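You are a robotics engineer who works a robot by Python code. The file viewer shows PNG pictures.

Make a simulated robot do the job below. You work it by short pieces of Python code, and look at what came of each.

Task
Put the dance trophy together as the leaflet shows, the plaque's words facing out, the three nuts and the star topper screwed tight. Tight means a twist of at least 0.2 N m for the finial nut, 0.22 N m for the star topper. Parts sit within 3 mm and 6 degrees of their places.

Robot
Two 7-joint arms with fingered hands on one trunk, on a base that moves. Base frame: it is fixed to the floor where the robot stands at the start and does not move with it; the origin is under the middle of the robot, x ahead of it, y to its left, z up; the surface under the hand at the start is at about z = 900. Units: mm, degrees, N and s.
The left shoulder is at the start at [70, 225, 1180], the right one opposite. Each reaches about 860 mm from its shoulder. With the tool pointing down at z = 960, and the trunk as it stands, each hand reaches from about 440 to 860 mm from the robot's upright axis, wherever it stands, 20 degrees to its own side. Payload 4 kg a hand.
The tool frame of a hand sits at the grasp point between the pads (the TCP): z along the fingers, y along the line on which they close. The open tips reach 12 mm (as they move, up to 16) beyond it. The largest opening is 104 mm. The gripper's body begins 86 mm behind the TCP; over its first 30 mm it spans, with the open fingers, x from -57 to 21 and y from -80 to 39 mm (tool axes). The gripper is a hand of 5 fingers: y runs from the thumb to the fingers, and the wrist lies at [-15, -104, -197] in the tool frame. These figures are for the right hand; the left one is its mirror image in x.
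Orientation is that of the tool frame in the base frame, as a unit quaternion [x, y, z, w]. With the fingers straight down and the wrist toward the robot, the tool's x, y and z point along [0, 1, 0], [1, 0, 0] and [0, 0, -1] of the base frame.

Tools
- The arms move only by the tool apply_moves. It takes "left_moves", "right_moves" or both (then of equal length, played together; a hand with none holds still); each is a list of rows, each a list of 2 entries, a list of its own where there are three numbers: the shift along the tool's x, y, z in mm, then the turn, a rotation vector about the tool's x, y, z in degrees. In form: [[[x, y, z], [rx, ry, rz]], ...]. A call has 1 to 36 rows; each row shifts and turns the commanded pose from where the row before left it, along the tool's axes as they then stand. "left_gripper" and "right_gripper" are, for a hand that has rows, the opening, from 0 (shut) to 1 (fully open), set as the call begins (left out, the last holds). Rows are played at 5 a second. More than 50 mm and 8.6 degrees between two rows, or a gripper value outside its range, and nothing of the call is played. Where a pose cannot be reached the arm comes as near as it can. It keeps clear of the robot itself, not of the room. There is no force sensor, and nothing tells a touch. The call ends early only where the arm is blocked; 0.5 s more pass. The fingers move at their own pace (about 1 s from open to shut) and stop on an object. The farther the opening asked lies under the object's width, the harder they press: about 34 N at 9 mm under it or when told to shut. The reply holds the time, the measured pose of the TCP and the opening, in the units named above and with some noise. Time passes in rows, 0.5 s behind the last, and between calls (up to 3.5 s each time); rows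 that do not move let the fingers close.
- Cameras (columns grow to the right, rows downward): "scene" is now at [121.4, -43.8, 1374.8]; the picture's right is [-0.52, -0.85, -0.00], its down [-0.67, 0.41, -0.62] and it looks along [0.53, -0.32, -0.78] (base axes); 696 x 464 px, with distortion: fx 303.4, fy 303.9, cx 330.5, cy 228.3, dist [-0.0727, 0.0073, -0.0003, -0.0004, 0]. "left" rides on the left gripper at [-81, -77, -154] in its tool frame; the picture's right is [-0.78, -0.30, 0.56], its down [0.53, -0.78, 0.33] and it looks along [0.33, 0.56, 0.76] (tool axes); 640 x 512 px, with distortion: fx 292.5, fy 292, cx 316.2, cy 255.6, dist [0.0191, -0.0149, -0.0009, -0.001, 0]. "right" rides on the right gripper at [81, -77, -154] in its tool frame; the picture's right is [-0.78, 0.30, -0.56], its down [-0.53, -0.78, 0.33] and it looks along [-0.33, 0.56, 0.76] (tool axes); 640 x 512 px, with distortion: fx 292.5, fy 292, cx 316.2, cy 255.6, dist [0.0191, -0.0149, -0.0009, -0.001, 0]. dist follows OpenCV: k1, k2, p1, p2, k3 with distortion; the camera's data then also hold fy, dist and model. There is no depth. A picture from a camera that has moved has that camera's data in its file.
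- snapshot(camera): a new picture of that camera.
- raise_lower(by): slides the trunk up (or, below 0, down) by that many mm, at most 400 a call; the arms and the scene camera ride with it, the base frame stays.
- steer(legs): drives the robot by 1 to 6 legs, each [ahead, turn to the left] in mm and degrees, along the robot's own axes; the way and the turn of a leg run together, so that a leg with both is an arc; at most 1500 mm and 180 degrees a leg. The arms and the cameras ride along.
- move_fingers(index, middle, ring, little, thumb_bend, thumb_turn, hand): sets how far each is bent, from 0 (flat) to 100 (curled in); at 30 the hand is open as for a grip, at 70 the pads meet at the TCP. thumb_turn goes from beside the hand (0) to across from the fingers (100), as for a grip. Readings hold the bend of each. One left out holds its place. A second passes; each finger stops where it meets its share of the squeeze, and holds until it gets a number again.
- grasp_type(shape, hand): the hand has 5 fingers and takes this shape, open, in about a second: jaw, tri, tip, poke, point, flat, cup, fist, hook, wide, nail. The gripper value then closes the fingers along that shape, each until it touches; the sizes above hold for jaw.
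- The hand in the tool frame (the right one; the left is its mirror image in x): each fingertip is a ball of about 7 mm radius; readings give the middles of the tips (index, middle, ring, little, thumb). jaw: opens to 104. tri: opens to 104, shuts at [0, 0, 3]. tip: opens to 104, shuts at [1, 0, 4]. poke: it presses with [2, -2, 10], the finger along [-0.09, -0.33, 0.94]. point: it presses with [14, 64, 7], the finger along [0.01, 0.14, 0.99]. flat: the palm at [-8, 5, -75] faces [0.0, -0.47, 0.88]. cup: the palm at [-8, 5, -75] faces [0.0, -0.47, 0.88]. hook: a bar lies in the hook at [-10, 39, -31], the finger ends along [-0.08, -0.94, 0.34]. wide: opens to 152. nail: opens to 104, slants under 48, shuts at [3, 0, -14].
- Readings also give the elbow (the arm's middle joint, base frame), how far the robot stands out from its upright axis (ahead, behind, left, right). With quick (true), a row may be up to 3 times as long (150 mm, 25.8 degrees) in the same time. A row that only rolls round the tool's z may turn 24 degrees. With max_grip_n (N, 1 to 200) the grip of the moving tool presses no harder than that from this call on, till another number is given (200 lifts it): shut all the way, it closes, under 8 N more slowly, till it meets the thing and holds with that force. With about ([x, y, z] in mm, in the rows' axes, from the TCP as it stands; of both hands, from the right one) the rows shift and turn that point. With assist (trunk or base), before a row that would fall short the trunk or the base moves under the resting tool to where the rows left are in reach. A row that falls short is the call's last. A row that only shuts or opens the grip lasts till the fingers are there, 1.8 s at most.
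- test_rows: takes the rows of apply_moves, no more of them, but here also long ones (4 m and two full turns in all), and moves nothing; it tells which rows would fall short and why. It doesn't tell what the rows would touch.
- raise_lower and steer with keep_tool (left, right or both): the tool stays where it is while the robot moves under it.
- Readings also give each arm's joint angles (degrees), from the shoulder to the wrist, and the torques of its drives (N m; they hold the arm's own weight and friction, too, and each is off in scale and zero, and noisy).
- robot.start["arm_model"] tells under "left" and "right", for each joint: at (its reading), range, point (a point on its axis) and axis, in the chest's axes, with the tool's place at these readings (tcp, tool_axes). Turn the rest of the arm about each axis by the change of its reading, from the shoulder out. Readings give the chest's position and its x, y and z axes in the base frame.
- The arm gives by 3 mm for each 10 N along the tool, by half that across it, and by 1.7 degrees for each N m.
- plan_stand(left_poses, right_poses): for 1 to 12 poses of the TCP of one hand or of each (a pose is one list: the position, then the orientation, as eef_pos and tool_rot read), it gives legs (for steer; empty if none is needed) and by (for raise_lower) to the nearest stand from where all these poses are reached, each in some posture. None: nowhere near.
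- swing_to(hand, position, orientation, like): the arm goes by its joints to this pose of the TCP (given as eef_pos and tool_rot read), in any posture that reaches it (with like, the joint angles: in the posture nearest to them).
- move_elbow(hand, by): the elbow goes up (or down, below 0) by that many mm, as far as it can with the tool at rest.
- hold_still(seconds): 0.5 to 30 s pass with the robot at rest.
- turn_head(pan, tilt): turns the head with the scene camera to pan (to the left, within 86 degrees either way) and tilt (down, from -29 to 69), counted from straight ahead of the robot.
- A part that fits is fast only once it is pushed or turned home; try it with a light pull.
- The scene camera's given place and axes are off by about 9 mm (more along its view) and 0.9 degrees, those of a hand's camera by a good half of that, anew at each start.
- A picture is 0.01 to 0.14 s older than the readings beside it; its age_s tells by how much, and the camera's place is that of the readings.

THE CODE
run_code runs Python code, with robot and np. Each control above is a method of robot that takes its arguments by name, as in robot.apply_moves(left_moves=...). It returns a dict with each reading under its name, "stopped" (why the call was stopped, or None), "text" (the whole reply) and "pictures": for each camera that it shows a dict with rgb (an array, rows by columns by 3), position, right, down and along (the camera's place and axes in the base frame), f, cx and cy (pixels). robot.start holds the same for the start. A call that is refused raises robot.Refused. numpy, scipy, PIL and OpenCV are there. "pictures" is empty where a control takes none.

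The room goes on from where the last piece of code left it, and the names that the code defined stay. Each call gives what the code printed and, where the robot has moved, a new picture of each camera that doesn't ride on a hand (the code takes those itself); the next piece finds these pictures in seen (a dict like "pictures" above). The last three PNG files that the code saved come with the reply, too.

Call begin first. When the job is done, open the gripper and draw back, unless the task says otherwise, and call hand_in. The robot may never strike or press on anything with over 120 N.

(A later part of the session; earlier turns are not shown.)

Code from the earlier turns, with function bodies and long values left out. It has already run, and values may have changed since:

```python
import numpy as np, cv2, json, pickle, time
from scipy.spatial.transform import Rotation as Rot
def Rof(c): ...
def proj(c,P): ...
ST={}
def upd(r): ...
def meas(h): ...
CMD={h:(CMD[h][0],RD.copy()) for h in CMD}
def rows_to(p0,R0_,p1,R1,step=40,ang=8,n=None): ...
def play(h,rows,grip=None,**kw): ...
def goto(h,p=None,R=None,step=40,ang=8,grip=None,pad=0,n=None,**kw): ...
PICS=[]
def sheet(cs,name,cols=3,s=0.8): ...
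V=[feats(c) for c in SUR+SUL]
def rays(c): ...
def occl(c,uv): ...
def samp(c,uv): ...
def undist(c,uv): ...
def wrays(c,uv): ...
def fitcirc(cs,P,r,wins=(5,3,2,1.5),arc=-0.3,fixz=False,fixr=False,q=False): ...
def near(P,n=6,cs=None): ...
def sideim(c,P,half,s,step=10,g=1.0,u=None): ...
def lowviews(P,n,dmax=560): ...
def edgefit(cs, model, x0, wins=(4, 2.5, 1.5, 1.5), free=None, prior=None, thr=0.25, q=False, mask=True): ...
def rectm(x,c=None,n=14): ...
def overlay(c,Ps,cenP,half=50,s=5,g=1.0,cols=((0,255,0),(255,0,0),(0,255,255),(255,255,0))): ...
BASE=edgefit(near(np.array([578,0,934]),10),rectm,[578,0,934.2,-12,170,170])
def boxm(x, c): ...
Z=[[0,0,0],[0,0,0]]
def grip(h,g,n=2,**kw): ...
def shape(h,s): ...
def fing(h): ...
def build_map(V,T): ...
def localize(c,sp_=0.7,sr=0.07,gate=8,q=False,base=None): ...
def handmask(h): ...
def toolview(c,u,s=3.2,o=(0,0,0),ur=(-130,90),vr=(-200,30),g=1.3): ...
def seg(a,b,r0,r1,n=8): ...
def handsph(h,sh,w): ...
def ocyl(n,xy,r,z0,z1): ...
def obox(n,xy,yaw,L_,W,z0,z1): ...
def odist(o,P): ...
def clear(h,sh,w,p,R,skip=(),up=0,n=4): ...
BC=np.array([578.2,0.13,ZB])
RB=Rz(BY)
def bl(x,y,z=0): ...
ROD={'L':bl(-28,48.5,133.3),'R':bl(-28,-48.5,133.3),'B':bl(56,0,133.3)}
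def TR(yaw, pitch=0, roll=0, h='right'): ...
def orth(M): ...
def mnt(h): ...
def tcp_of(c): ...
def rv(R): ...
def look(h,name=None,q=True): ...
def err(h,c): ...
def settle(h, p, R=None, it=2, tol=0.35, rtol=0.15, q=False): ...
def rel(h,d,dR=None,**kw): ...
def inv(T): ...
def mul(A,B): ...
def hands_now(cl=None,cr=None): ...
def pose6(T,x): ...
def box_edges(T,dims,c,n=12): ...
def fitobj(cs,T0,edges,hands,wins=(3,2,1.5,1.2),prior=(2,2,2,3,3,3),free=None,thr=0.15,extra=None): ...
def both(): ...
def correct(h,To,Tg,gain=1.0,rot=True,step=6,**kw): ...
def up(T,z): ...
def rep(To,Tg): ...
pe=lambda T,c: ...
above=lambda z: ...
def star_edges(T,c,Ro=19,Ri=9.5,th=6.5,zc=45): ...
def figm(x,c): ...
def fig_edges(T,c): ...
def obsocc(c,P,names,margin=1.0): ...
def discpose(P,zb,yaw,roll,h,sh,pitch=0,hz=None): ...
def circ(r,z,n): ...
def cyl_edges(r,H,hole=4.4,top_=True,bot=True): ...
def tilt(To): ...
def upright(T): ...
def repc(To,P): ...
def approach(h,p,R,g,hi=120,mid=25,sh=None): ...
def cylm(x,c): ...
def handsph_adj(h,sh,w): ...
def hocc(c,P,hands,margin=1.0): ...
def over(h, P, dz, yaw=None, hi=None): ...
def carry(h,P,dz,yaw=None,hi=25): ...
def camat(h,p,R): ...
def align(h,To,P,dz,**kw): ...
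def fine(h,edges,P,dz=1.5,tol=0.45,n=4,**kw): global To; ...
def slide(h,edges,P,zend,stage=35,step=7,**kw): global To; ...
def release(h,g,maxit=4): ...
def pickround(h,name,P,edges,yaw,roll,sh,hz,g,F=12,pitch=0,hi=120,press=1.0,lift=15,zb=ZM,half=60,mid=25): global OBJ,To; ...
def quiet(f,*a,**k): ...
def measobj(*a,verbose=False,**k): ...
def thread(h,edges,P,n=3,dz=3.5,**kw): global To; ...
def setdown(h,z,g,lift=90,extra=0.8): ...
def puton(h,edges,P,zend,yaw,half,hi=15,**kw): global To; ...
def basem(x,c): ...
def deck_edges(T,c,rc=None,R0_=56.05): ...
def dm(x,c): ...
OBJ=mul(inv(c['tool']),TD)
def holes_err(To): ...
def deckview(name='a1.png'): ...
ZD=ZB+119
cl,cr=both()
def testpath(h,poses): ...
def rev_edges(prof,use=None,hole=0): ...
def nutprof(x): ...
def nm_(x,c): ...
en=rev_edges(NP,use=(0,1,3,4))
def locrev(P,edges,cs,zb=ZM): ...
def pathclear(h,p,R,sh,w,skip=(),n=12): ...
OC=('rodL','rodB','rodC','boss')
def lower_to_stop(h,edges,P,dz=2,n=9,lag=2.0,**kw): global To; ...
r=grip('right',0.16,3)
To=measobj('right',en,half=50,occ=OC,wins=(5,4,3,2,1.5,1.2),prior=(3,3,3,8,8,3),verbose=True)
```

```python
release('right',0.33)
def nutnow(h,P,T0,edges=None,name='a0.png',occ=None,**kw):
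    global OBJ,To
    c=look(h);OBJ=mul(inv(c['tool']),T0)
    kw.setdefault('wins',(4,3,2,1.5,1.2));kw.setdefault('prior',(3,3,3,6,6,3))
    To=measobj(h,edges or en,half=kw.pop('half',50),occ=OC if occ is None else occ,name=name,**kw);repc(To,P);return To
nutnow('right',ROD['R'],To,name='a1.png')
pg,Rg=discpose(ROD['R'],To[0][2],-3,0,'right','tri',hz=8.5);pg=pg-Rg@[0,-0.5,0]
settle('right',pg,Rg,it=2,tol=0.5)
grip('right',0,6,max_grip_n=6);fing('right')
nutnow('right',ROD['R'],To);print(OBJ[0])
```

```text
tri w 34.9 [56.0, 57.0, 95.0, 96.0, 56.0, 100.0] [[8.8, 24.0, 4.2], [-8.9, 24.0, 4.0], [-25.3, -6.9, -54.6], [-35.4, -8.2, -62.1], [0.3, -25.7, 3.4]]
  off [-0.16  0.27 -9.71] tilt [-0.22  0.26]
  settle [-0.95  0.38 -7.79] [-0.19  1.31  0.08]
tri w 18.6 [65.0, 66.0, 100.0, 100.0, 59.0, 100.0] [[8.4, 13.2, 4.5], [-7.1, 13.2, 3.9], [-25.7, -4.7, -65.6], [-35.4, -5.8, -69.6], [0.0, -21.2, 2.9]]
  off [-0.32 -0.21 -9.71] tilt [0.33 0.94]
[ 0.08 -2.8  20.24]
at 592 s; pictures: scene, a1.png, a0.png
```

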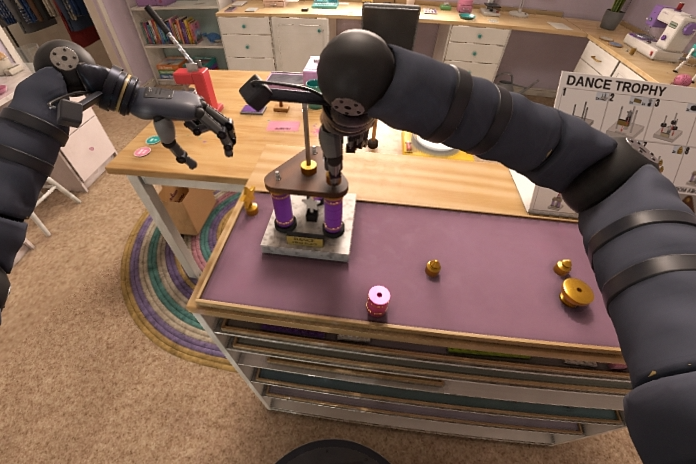

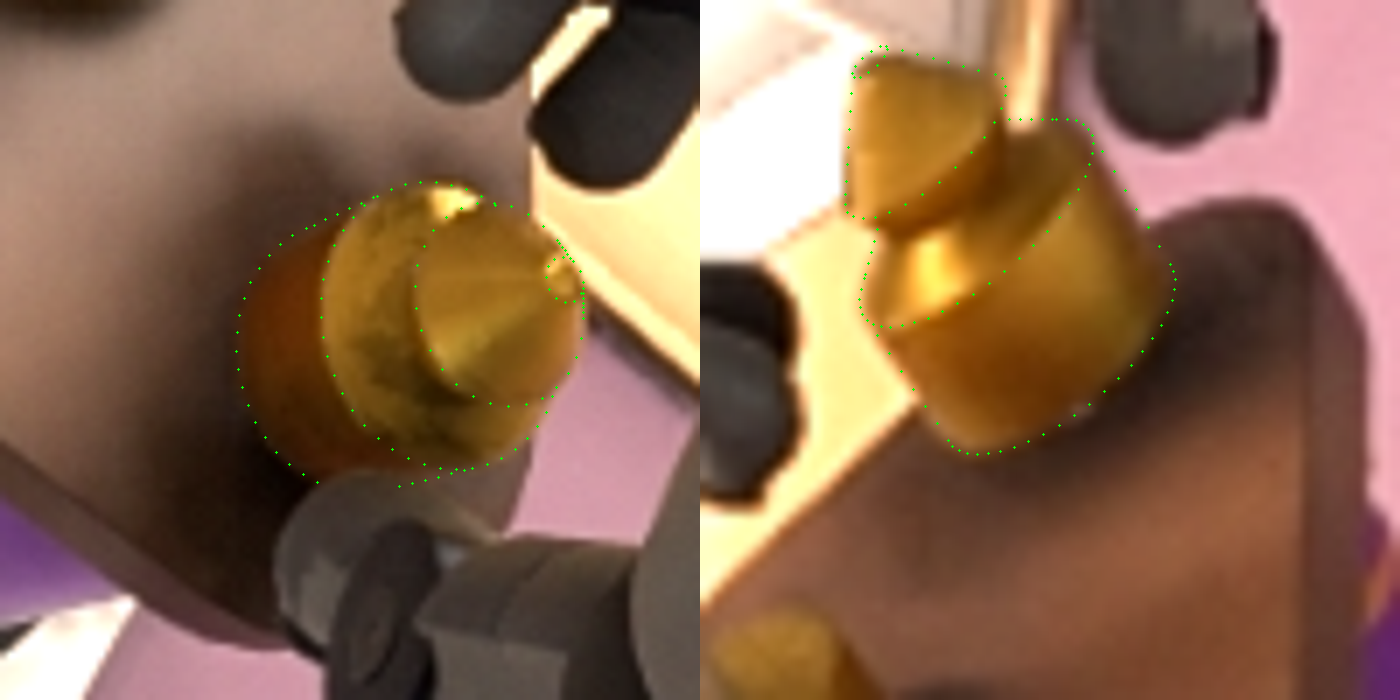

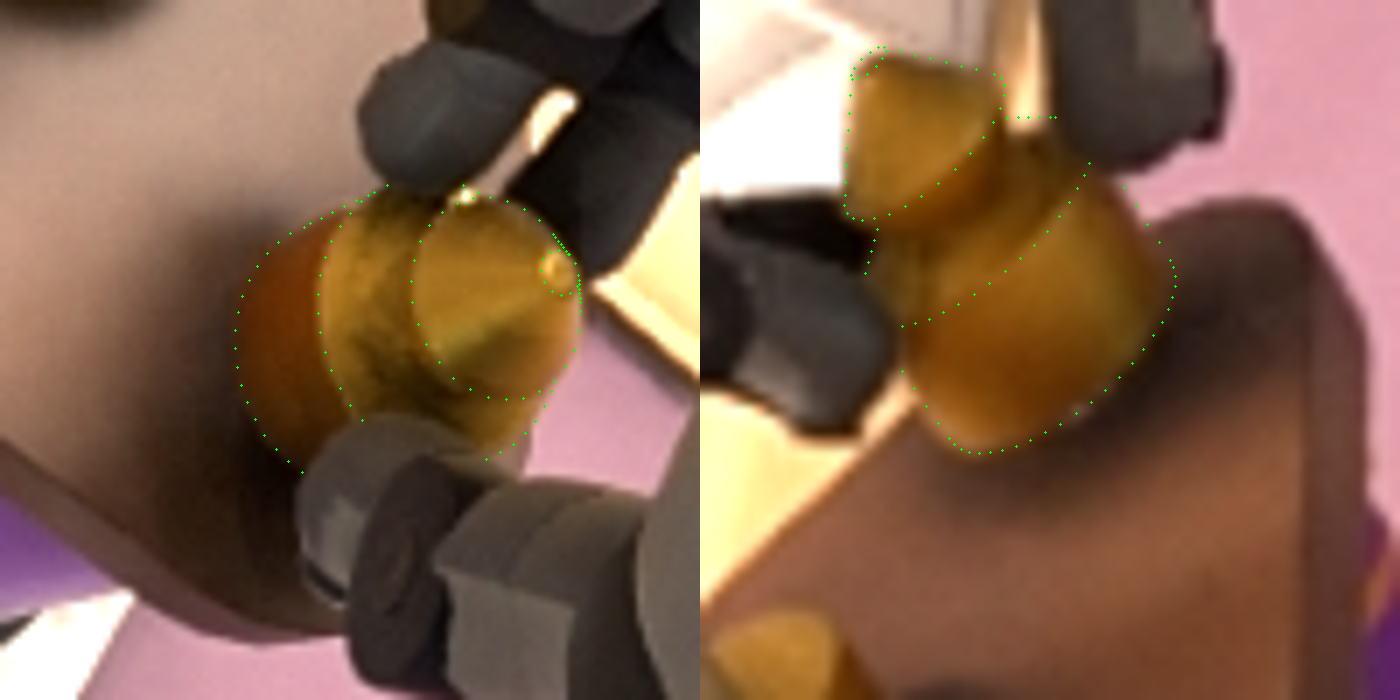

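```python
release('right',0.35)
def gpose(h,P,z,yaw,hz=9,cy=0.0):
    R=TR(yaw,0,0,h);return np.r_[P[:2],z+hz]-R@[0,cy,3.5],R
def calib_stroke(h,P,z,yaws,hz=9):
    B={}
    for yaw in yaws:
        p,R=gpose(h,P,z,yaw,hz)
        if B: b=list(B.values())[-1];goto(h,p+b[0],b[1]@R,pad=2,ang=8)
        else: c=look(h);e=err(h,c);goto(h,p-e[0],Rot.from_rotvec(-np.radians(e[1])).as_matrix()@R,step=4,pad=2)
        c=settle(h,p,R,it=1,tol=0.4,q=True);e=c['tool'][0]-p;dR=R@c['tool'][1].T
        B[yaw]=(CMD[h][0]-p-0.5*e,CMD[h][1]@R.T);print(yaw,'res',e,rv(dR),'bias',B[yaw][0],ST[h+'_joint angles'],ST[h+'_elbow'])
    return B
zn=To[0][2]
BS=calib_stroke('right',ROD['R'],zn,(-3,-45,-88))
sheet([look('right'),look('left'),look('scene')],'a1.png',3,0.8)
```

```text
tri w 36.2 [55.0, 56.0, 96.0, 97.0, 56.0, 100.0] [[8.7, 26.1, 3.7], [-8.1, 25.7, 4.1], [-24.8, -7.5, -56.2], [-37.4, -7.3, -62.0], [-0.5, -26.1, 3.0]]
-3 res [-0.67  0.11  0.04] [ 0.03 -0.21  0.1 ] bias [0.96 0.78 4.52] [86.7, 23.9, -71.3, 106.9, 54.6, -101.5, 76.2] [378.1, -340.3, 1173.8]
-45 res [ 0.22 -0.29 -0.02] [ 0.22 -0.01  0.06] bias [0.35 1.04 3.15] [103.2, 13.1, -91.8, 94.2, 71.3, -111.0, 119.8] [388.6, -279.8, 1261.4]
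-88 res [0.38 0.07 0.58] [0.1  0.16 0.21] bias [-0.17  1.17  3.59] [115.7, -0.8, -113.6, 71.6, 104.6, -110.5, 150.2] [371.5, -202.3, 1321.4]
at 600 s; pictures: scene, a1.png
```

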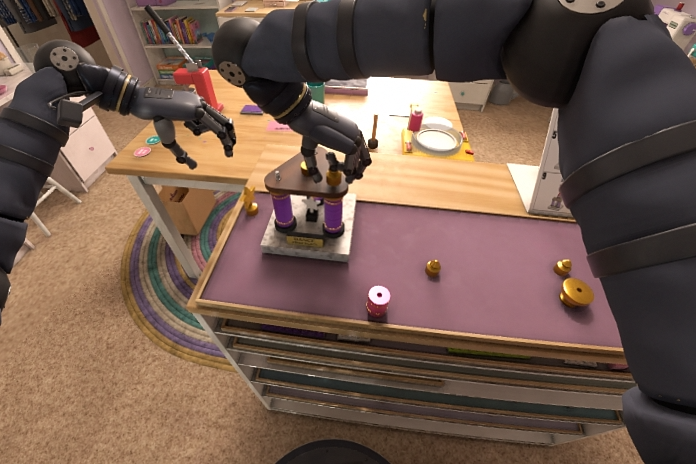

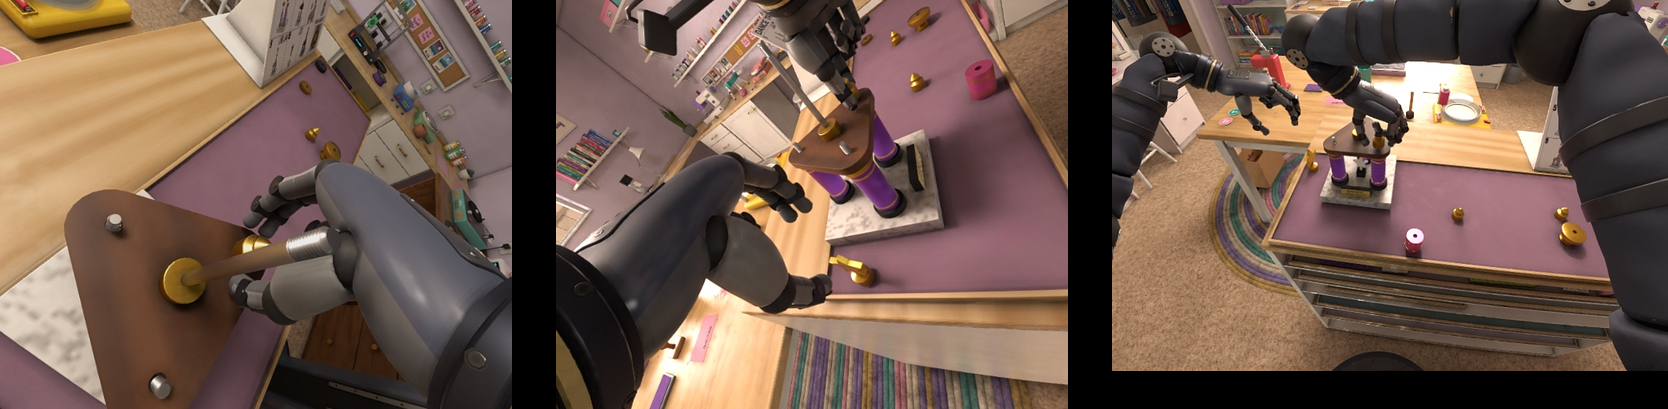

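```python
def bpose(h,P,z,yaw,B,hz=9):
    ks=sorted(B);p,R=gpose(h,P,z,yaw,hz)
    b=np.array([np.interp(yaw,ks,[B[k][0][i] for k in ks]) for i in range(3)]);r=np.array([np.interp(yaw,ks,[rv(B[k][1])[i] for k in ks]) for i in range(3)])
    return p+b,Rot.from_rotvec(np.radians(r)).as_matrix()@R
def arc(h,P,B,y0,y1,z0,z1,da=8,hz=9,pad=1,grip_=None,**kw):
    n=max(1,int(np.ceil(abs(y1-y0)/da)));rows=[];p0,Ra=CMD[h]
    for t in np.arange(1,n+1)/n:
        p,R=bpose(h,P,z0+(z1-z0)*t,y0+(y1-y0)*t,B,hz);rows+=rows_to(p0,Ra,p,R,ang=8.5);p0,Ra=p,R
    r=play(h,rows+[Z]*pad,grip_,**kw)
    CMD[h]=meas(h) if r['stopped'] else (p0,Ra)
    return r
arc('right',ROD['R'],BS,-88,-3,zn,zn,pad=2)
grip('right',0,6,max_grip_n=8);fing('right')
nutnow('right',ROD['R'],(np.r_[ROD['R'][:2],zn],np.eye(3)),name='a1.png');print(OBJ[0],ST['right_joint torques'])
for a,b in((-3,-30),(-30,-58),(-58,-86)):
    arc('right',ROD['R'],BS,a,b,zn-0.5,zn-1.0,da=6);fing('right')
    nutnow('right',ROD['R'],To);print(OBJ[0],err('right',cr),ST['right_joint torques'])
```

```text
tri w 15.5 [64.0, 65.0, 100.0, 100.0, 62.0, 100.0] [[9.0, 14.2, 5.0], [-9.4, 14.6, 3.9], [-25.2, -6.3, -63.9], [-36.2, -5.8, -70.4], [-0.3, -20.0, 3.1]]
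  off [ 0.   -0.4  -9.55] tilt [0.69 0.56]
[-0.58 -0.99 13.73] [12.49, 2.4, 4.7, -4.82, -0.94, -0.35, 0.11]
tri w 16.6 [65.0, 65.0, 100.0, 100.0, 62.0, 100.0] [[8.9, 13.0, 4.8], [-9.1, 13.2, 2.5], [-25.1, -3.5, -64.3], [-37.2, -6.0, -70.9], [-2.1, -18.0, 3.2]]
  off [-0.23  0.15 -9.47] tilt [-0.09  0.74]
[-0.66 -0.65 12.17] (array([ 0.04, -0.51, -2.72]), array([ 0.03, -0.25,  0.4 ])) [11.79, 2.62, 3.12, -4.61, -0.69, -0.43, 0.21]
tri w 16.9 [64.0, 65.0, 100.0, 100.0, 62.0, 100.0] [[8.6, 14.3, 3.5], [-9.1, 13.2, 2.5], [-25.1, -3.5, -64.3], [-37.2, -6.0, -70.9], [-2.1, -18.0, 3.2]]
  off [-0.22  2.07 -8.38] tilt [-0.24  1.68]
[ 3.61 -1.61 11.94] (array([-2.63, -2.26, -1.51]), array([ 0.04, -0.05, -0.03])) [12.55, 3.05, 3.97, -4.66, -0.57, -0.07, 0.15]
tri w 16.9 [64.0, 65.0, 100.0, 100.0, 62.0, 100.0] [[8.6, 14.3, 3.5], [-9.1, 13.2, 2.5], [-25.1, -3.5, -64.3], [-37.2, -6.0, -70.9], [-2.1, -18.0, 3.2]]
  off [-0.45  4.73 -7.46] tilt [-2.1  -3.42]
[ 1.51 -3.02 10.53] (array([-1.56,  0.44, -2.28]), array([ 0.08, -0.01,  0.25])) [13.82, 3.63, 3.37, -5.05, -0.58, -0.69, 0.23]
at 609 s; pictures: scene, a1.png, a0.png
```

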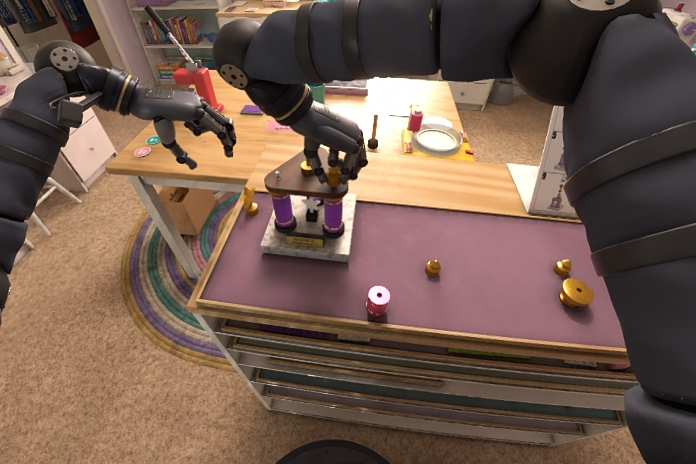

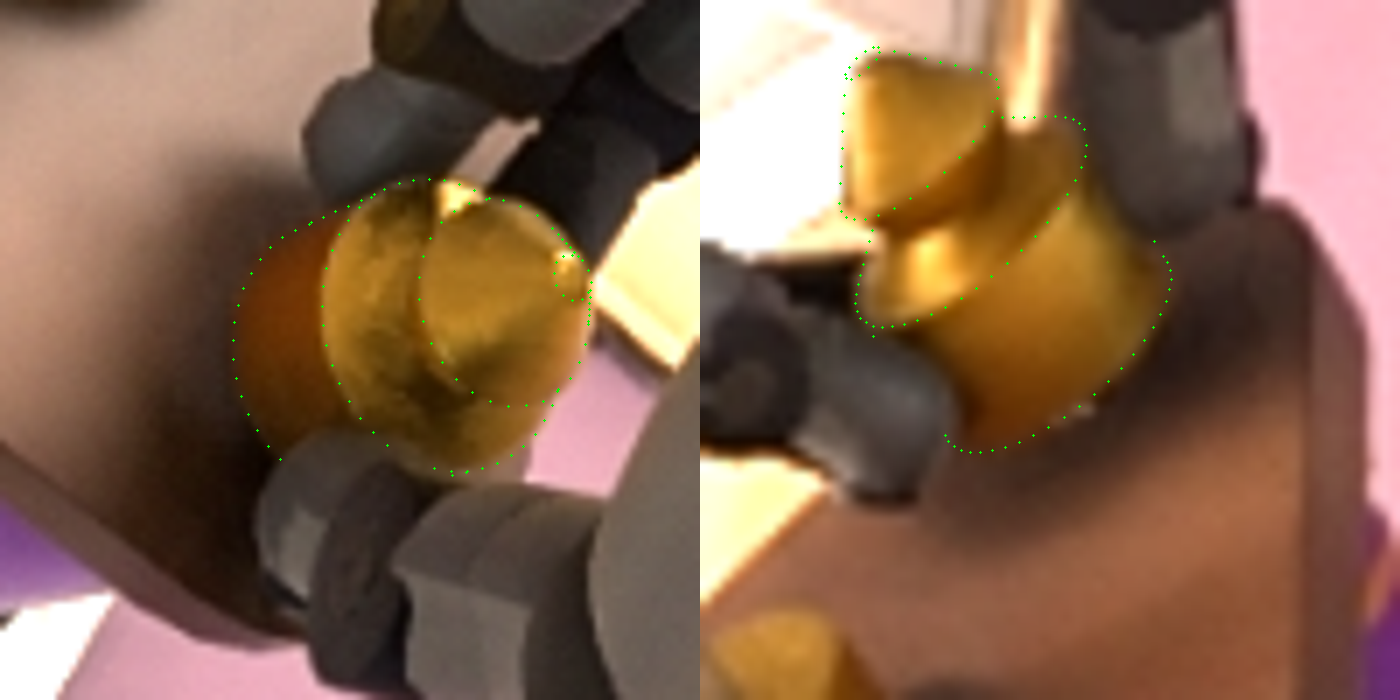

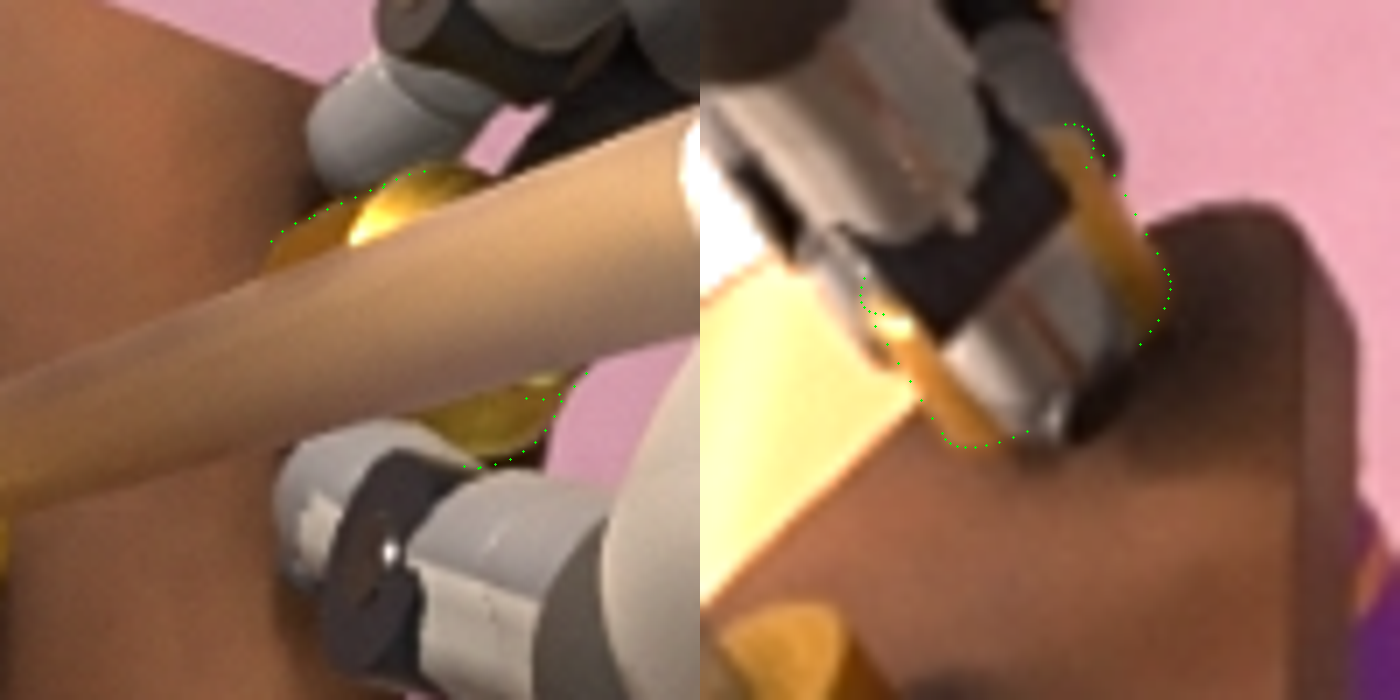

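```python
def nutz(h,P,z,edges=None,name='a0.png',occ=None,half=50):
    global OBJ,To
    c=look(h);OBJ=mul(inv(c['tool']),(np.r_[P[:2],z],np.eye(3)))
    To=measobj(h,edges or en,half=half,occ=OC if occ is None else occ,name=name,wins=(3,2,1.5,1.2),prior=(1,1,3,2,2,1))
    return To[0][2]
def stroke(h,P,B,y0,y1,z,F=8,push=0.6,drop=0.5,hz=9,g=0.35,da=7):
    grip(h,0,6,max_grip_n=F);f0=np.array(ST[h+'_fingertips']);w0=ST[h+'_gripper_width']
    arc(h,P,B,y0,y1,z-push,z-push-drop,da=da,hz=hz);f1=np.array(ST[h+'_fingertips']);tq=ST[h+'_joint torques'];w1=ST[h+'_gripper_width']
    c=look(h);e=err(h,c)
    print('  w',w0,w1,'tips dx',(f1-f0)[[0,1,4],0],'yaw lag',e[1][2].round(2),'tq',tq[4:])
    quiet(release,h,g);arc(h,P,B,y1,y0,z-drop,z-drop,hz=hz,pad=2)
quiet(release,'right',0.35);arc('right',ROD['R'],BS,-86,-3,zn,zn,pad=2)
zn=nutz('right',ROD['R'],zn);repc(To,np.r_[ROD['R'][:2],ZD])
for i in range(2):
    stroke('right',ROD['R'],BS,-3,-86,zn)
    zn=nutz('right',ROD['R'],zn-0.4);repc(To,np.r_[ROD['R'][:2],ZD])
```

```text
off [-0.11  0.01  4.41] tilt [-0.12  0.19]
  w 17.4 19.0 tips dx [-0.9  0.  -0.1] yaw lag -0.03 tq [-0.85, -0.39, 0.16]
  off [-0.06  0.02  4.1 ] tilt [-0.08 -0.11]
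  w 17.2 16.1 tips dx [-0.1  0.   0.9] yaw lag 0.23 tq [-0.79, -0.02, 0.27]
  off [-0.11 -0.78  3.66] tilt [0.91 0.24]
at 633 s; pictures: scene, a0.png
```

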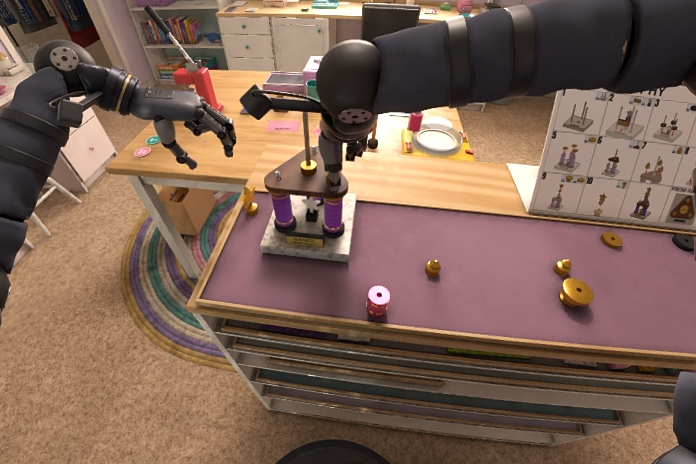

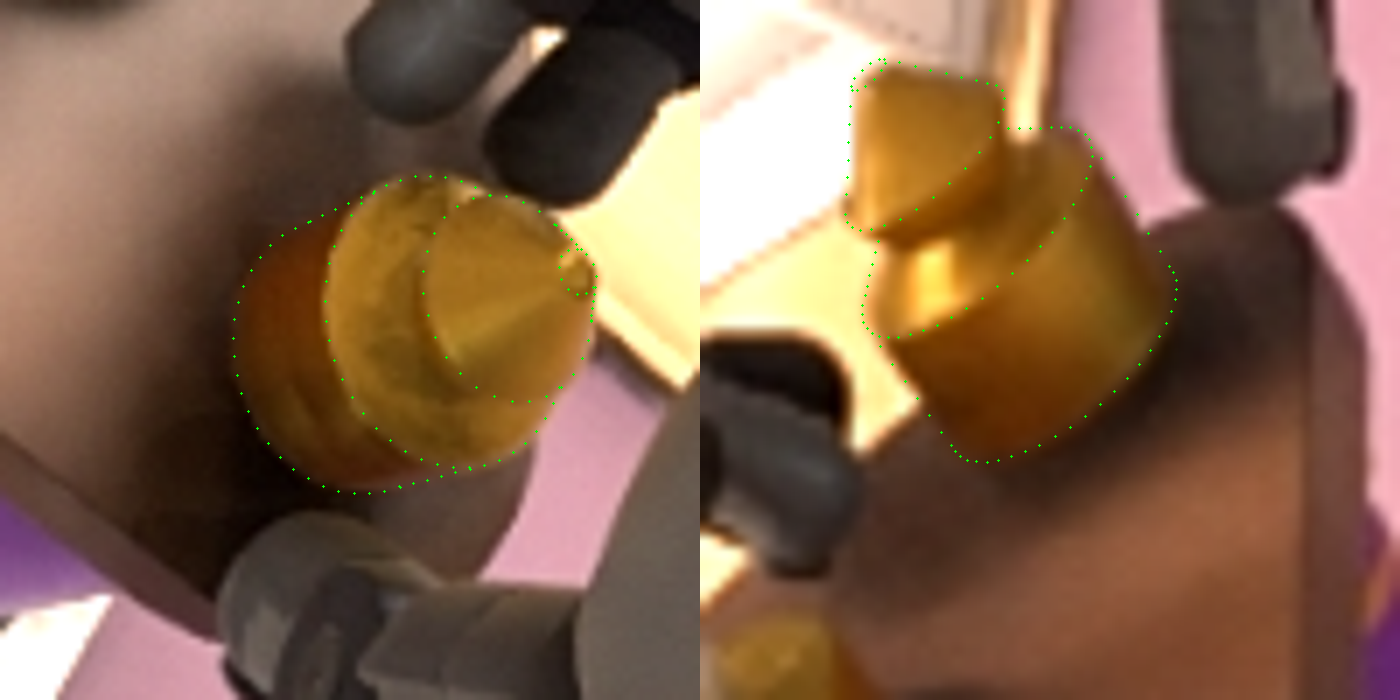

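```python
for i in range(8):
    stroke('right',ROD['R'],BS,-3,-86,zn,drop=0.35)
    zn=nutz('right',ROD['R'],zn-0.35);repc(To,np.r_[ROD['R'][:2],ZD])
    if zn-ZD<0.6:break
print(ST['right_joint angles'],ST['right_elbow'],ST['time_s'])
```

```text
w 18.6 18.9 tips dx [ 0.7 -1.4  0.2] yaw lag -0.15 tq [0.14, -0.77, 0.04]
  off [-0.34  0.07  3.52] tilt [0.46 0.21]
  w 16.6 16.0 tips dx [0.5 0.  1.6] yaw lag 0.42 tq [-0.36, -0.19, 0.17]
  off [-0.09 -0.41  2.99] tilt [ 0.3  -0.55]
  w 15.5 15.1 tips dx [ 0.   0.  -0.8] yaw lag 0.3 tq [-0.06, -1.19, 0.08]
  off [-0.19 -0.28  2.76] tilt [ 0.31 -0.14]
  w 17.5 10.7 tips dx [ 0.7 -0.1 -3.1] yaw lag 0.26 tq [-1.43, 0.31, 0.33]
  off [-0.13 -0.37  2.5 ] tilt [ 0.4  -0.05]
  w 15.7 11.3 tips dx [ 1.5 -0.8 -0.8] yaw lag 0.34 tq [-0.12, -0.15, 0.0]
  off [-0.06 -0.43  2.12] tilt [ 0.2  -0.12]
  w 17.8 3.7 tips dx [ 0.7 -1.  -3.8] yaw lag 0.46 tq [-0.74, 1.23, 0.09]
  off [-0.12  0.33  2.49] tilt [0.22 0.25]
  w 13.4 9.6 tips dx [ 0.1 -0.7 -1.4] yaw lag 0.71 tq [0.3, 0.57, 0.04]
  off [0.2  0.08 2.21] tilt [-0.09 -0.14]
  w 19.7 9.0 tips dx [ 1.  -1.5  1.2] yaw lag 0.33 tq [0.61, 0.31, -0.13]
  off [-0.3   1.42  3.15] tilt [-0.33  0.91]
[119.7, 23.6, -111.1, 107.7, 74.8, -70.9, 90.1] [342.2, -340.2, 1331.2] 714.0
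at 714 s; pictures: scene, a0.png
```

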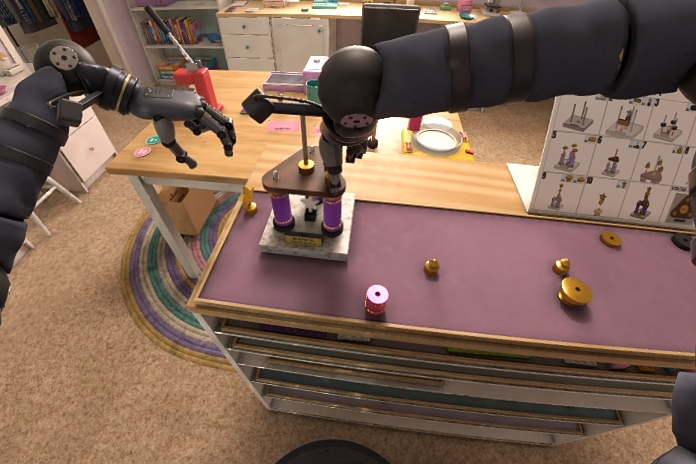

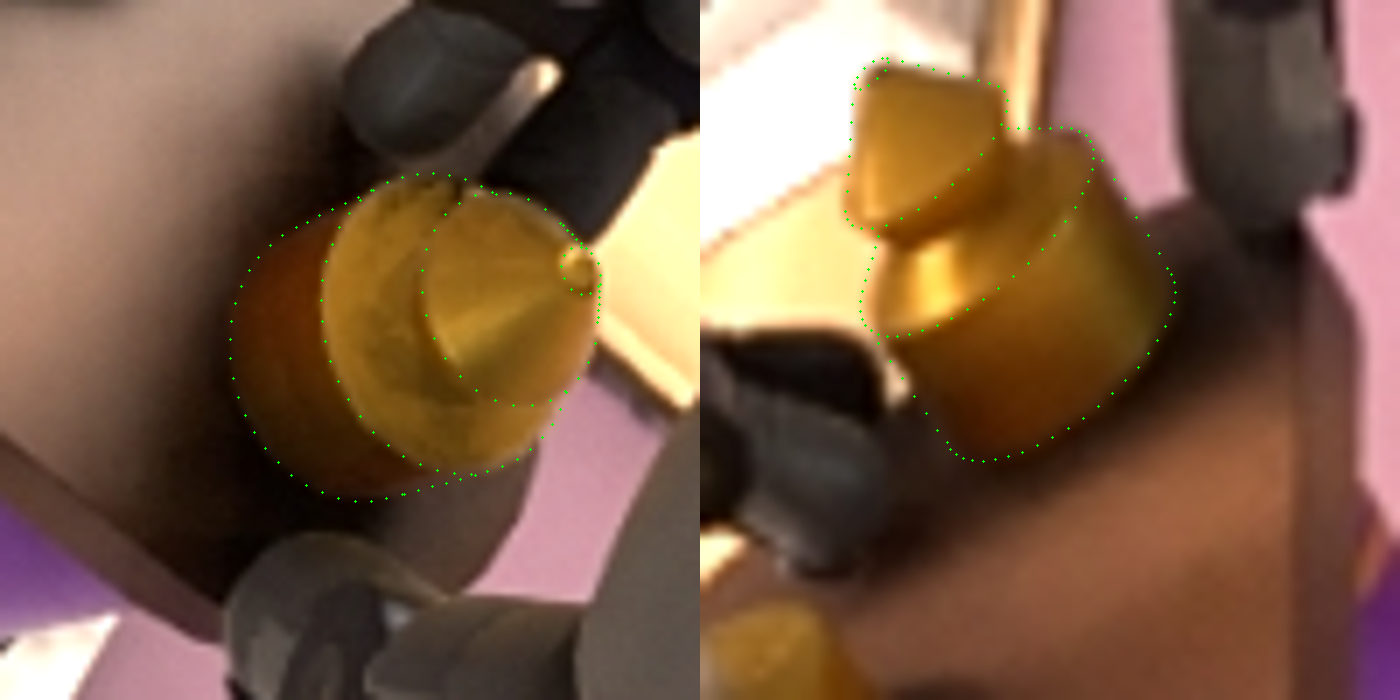

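```python
print('hand',cr['tool'][0]-gpose('right',ROD['R'],zn,-3)[0],err('right',cr),'tips z over deck',(np.array(ST['right_fingertips'])@cr['tool'][1].T+cr['tool'][0])[:,2]-ZD)
localize(cr);localize(cl)
def deckcheck(cs):
    T0=(np.r_[BC[:2],ZD-12],RB)
    T_,x=fitobj(cs,T0,deck_edges,hands_now(cl,cr),wins=(4,3,2,1.5,1.2),extra=lambda c,P:~obsocc(c,P,('rodL','rodR','rodB','nL','nR','nB'))&~occl(c,proj(c,P)));rep(T_,T0)
    print('base',edgefit(cs,basem,BASE,wins=(3,2,1.5,1.2),free=[0,1,3])-BASE);return T_
ocyl('nR',ROD['R'],13,ZD,ZD+38)
rel('right',[0,0,45],step=10);goto('right',[550,-150,1130],TR(25,10),pad=2)
cl,cr=both();localize(cr);localize(cl);TDK=deckcheck([cl,cr])
zn=nutz('right',ROD['R'],ZD+2.5);repc(To,np.r_[ROD['R'][:2],ZD])
sheet([cl,cr],'a1.png',2,1)
```

```text
hand [-0.13 -2.1  -6.03] (array([-1.09, -2.88, -9.26]), array([ 0.03, -0.65,  0.51])) tips z over deck [ 5.76  7.12 66.19 72.77  6.49]
loc right inl 35 / 51 d [ 0.52  1.62 -0.16  0.14 -0.04 -0.01] sd [0.37 0.32 0.39]
loc left inl 20 / 24 d [ 0.45 -2.38  0.07  0.14  0.03 -0.05] sd [0.4  0.39 0.62]
loc right inl 51 / 65 d [-0.47  1.08 -0.1   0.08 -0.    0.  ] sd [0.24 0.22 0.4 ]
loc left inl 25 / 29 d [ 0.69 -1.46 -0.04  0.07  0.03 -0.06] sd [0.4  0.38 0.6 ]
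  views 2 n 494 med px 0.2 sd [0.06 0.06 0.06 0.05 0.05 0.07]
obj err [-0.17  0.92 -0.36] rot [ 0.03  0.11 -0.21]
  views 2 n 168 med px 0.19 base [0.01 0.13 0.   0.04 0.   0.  ]
  off [-0.15  0.05  2.12] tilt [ 0.04 -0.51]
at 717 s; pictures: scene, a0.png, a1.png
```

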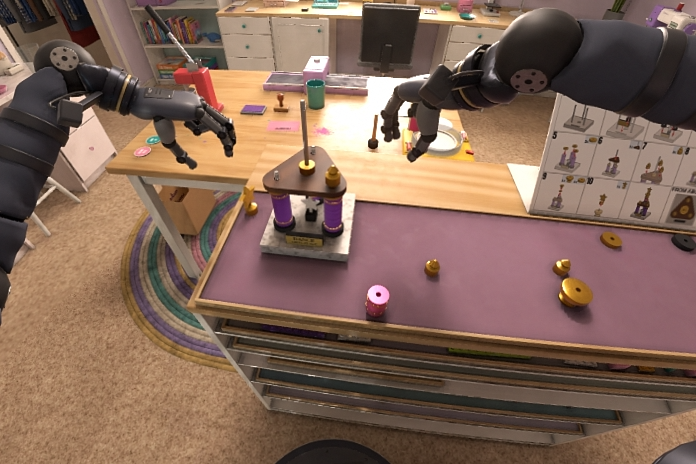

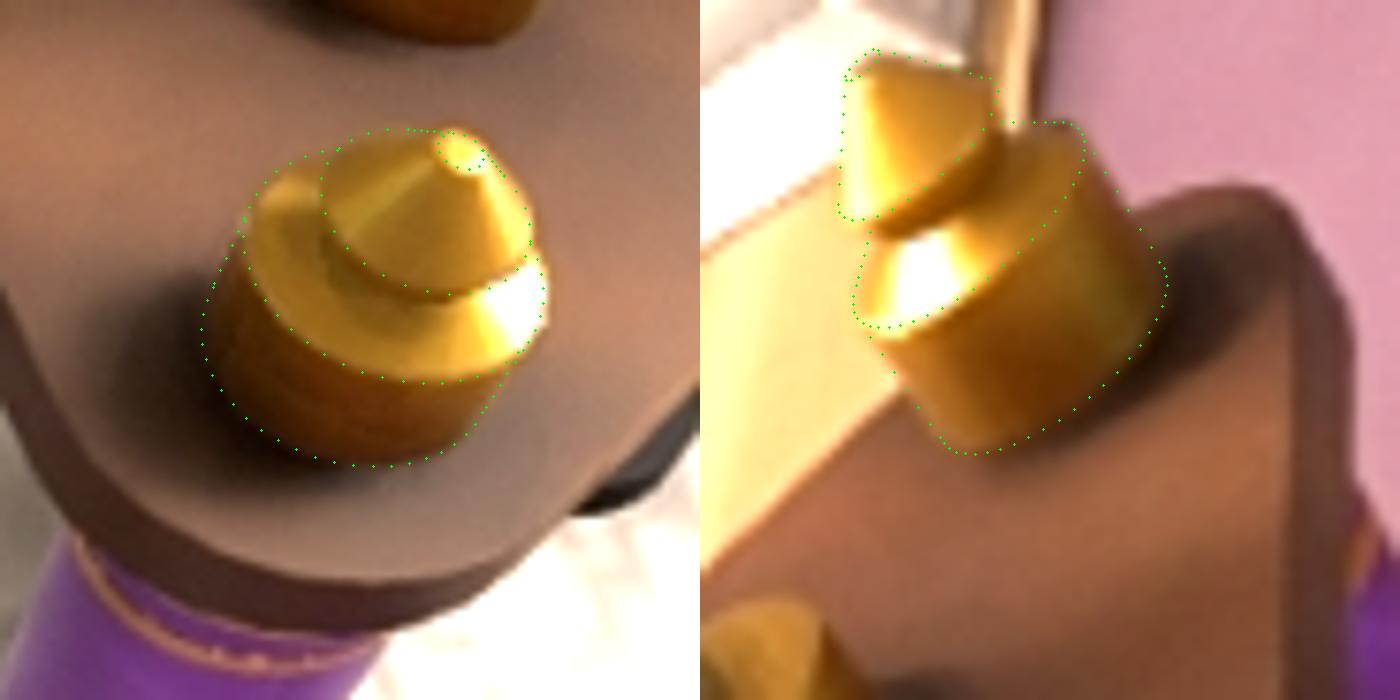

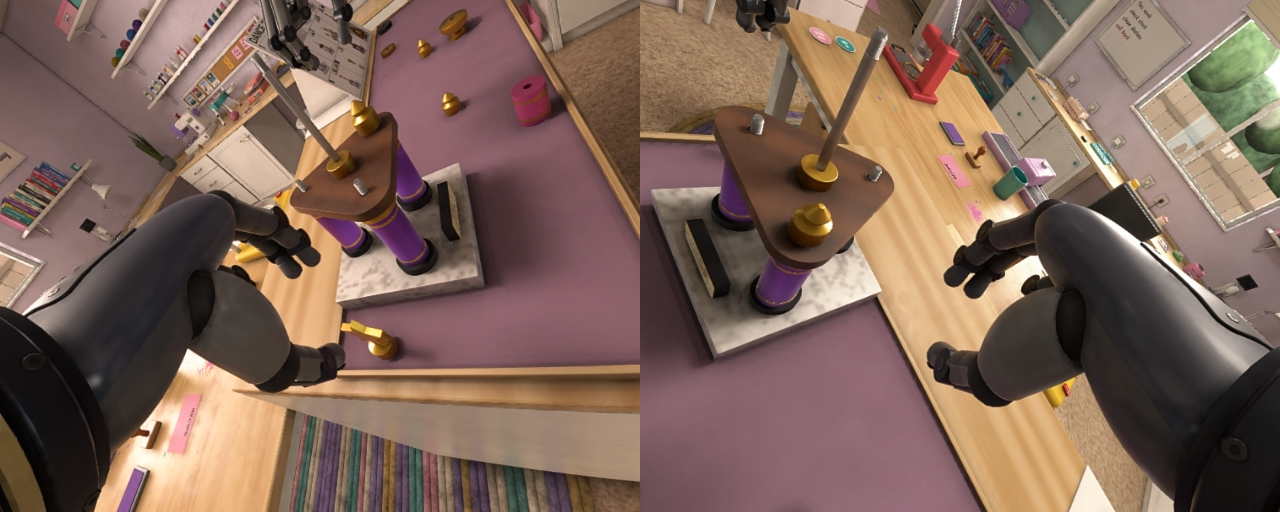

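```python
def recentre(h,P,B,yaw,z,hz=9,tol=0.5,it=2,c=None):
    p,R=gpose(h,P,z,yaw,hz)
    for i in range(it+1):
        c=c or look(h);e=p-c['tool'][0];dR=R@c['tool'][1].T
        if (np.abs(e).max()<tol and np.linalg.norm(rv(dR))<0.4) or i==it:break
        g=1.0 if np.abs(e).max()>2 else 0.8
        goto(h,CMD[h][0]+g*e,dR@CMD[h][1] if np.linalg.norm(rv(dR))>0.25 else None,step=5,pad=2);c=None
    b=CMD[h][0]+0.5*e-p;db=b-bpose(h,P,z,yaw,B,hz)[0]+p;r=CMD[h][1]@R.T
    for k in B: B[k]=(B[k][0]+db,r)
    return e
def stroke(h,P,B,y0,y1,z,F=8,push=0.3,drop=0.35,hz=9,g=0.35,da=7,back=True):
    e=recentre(h,P,B,y0,z,hz)
    grip(h,0,6,max_grip_n=F);f0=np.array(ST[h+'_fingertips']);w0=ST[h+'_gripper_width']
    r=arc(h,P,B,y0,y1,z-push,z-push-drop,da=da,hz=hz);f1=np.array(ST[h+'_fingertips']);tq=ST[h+'_joint torques'];w1=ST[h+'_gripper_width']
    c=look(h);e1=c['tool'][0]-gpose(h,P,z-drop,y1,hz)[0]
    print('  start',-e,'end',e1,'w',w0,w1,'tips dx',(f1-f0)[[0,1,4],0],'lag',err(h,c)[1][2].round(2),'tq',tq[4:])
    if r['stopped']: raise RuntimeError('stopped')
    if back: quiet(release,h,g);arc(h,P,B,y1,y0,z-drop+0.8,z-drop+0.8,hz=hz,pad=2)
    return w1
r=upd(robot.move_elbow(hand='right',by=-100));print(ST['right_joint angles'],ST['right_elbow'])
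p,R=gpose('right',ROD['R'],zn,-3)
c=look('right');e=err('right',c);print(e)
goto('right',p+[0,0,45]-e[0],R,step=25,pad=1);settle('right',p+[0,0,45],R,it=1);rel('right',[0,0,-41],step=8,pad=1)
BS={k:(np.zeros(3),np.eye(3)) for k in(-3,-82)}
for i in range(3):
    stroke('right',ROD['R'],BS,-3,-82,zn,hz=9.5)
    zn=nutz('right',ROD['R'],zn-0.35);repc(To,np.r_[ROD['R'][:2],ZD])
```

```text
[88.4, 52.9, -68.4, 115.6, 69.4, -70.9, 38.4] [284.3, -476.2, 1192.0]
(array([ -2.41,  -2.85, -10.59]), array([ 0.01, -0.2 ,  0.62]))
  settle [-0.87  0.05 -0.86] [ 0.23  0.11 -0.6 ]
  settle [-0.33  0.21  1.11] [-0.31  0.18  0.23]
  start [ 0.09  1.19 -0.67] end [-1.25  0.5   0.94] w 18.4 17.7 tips dx [ 0.8 -2.  -0.7] lag 0.75 tq [-1.38, -0.7, 0.36]
  off [-0.4   0.67  2.07] tilt [ 0.4  -0.12]
  start [ 0.35  1.29 -0.12] end [-1.53  1.12 -0.01] w 16.8 16.5 tips dx [0. 0. 0.] lag 0.57 tq [-0.16, -1.09, 0.1]
  off [-0.82  2.25  2.53] tilt [-0.07  0.58]
  start [ 1.03  0.01 -0.45] end [-1.47  1.4   0.56] w 16.6 15.4 tips dx [0. 0. 0.] lag 0.65 tq [-0.8, -0.63, 0.17]
  off [0.1  1.6  2.57] tilt [0.27 0.17]
at 755 s; pictures: scene, a0.png
```

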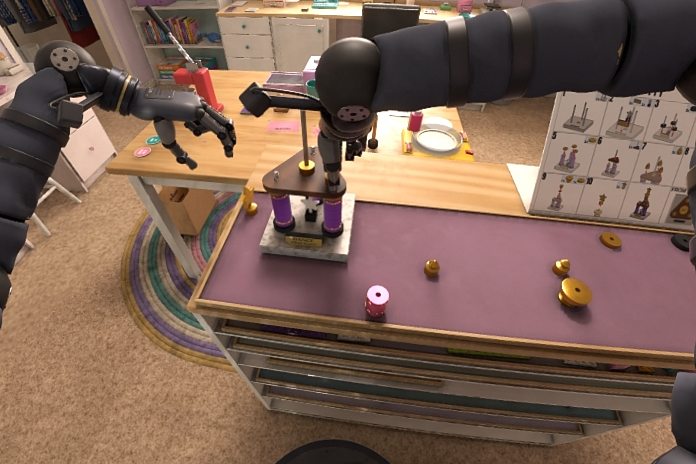

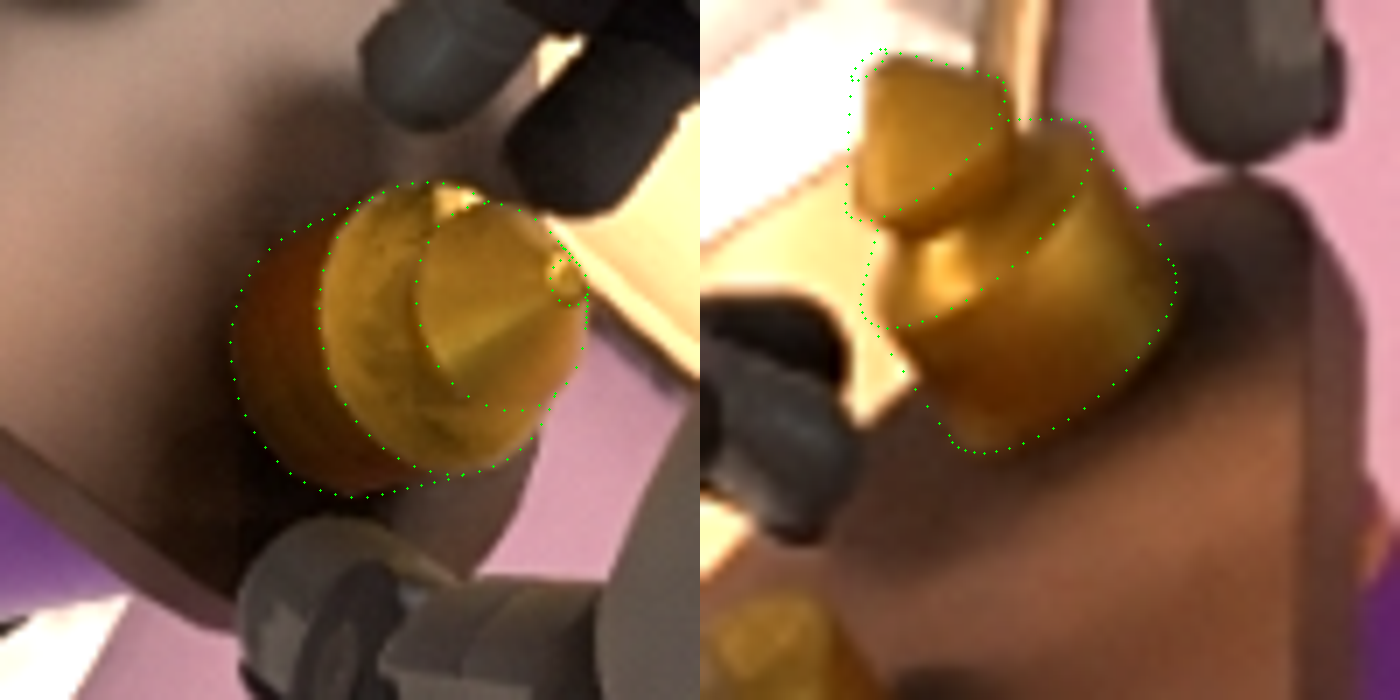

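```python
import time;t0=time.time()
def select(pics,have,dmin=35,amin=10):
    out=list(have)
    for c in pics[::-1]:
        if c['cam']=='scene' or 'kp' not in c or any(c is o for o in out):continue
        if 'd' in c and np.abs(c['d'][3:]).max()>np.radians(.25):continue
        if all(np.linalg.norm(c['position']-o['position'])>dmin or np.linalg.norm(rv(Rof(c).T@Rof(o)))>amin for o in out): out.append(c)
    return out
V2=select(PICS,V);print(len(PICS),len(V2))
def match_all(V2,M=None):
    M={} if M is None else M;RY=[rays(c) for c in V2]
    for i in range(len(V2)):
        for j in range(i+1,len(V2)):
            a,b=V2[i],V2[j]
            if (i,j) in M or a['along']@b['along']<0.55:continue
            t=b['position']-a['position'];L_=np.linalg.norm(t)
            if L_<15 or L_>420:continue
            n=np.cross(t/L_,RY[i]);n/=np.linalg.norm(n,axis=1,keepdims=True)
            S=a['des']@b['des'].T;S[np.abs(n.astype('f4')@RY[j].T.astype('f4'))>0.006+2.0/L_]=0
            jb=S.argmax(1);ii=np.arange(len(S));s1=S[ii,jb];mut=S.argmax(0)[jb]==ii;S[ii,jb]=0;s2=S.max(1)
            ok=mut&(s1>0.93)&((1-s1)<0.5*(1-s2));g=np.c_[ii[ok],jb[ok]]
            if len(g)<15:continue
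            E,inl=cv2.findEssentialMat(a['un'][g[:,0]],b['un'][g[:,1]],np.eye(3),cv2.RANSAC,0.999,0.8/292)
            if inl is not None and inl.sum()>=15: M[i,j]=g[inl.ravel()>0]
    return M
M2=match_all(V2);print(len(M2),sum(map(len,M2.values())),time.time()-t0)
```

```text
564 93
1946 139770 122.30951261520386
at 755 s; pictures: none, as the robot has not moved
```

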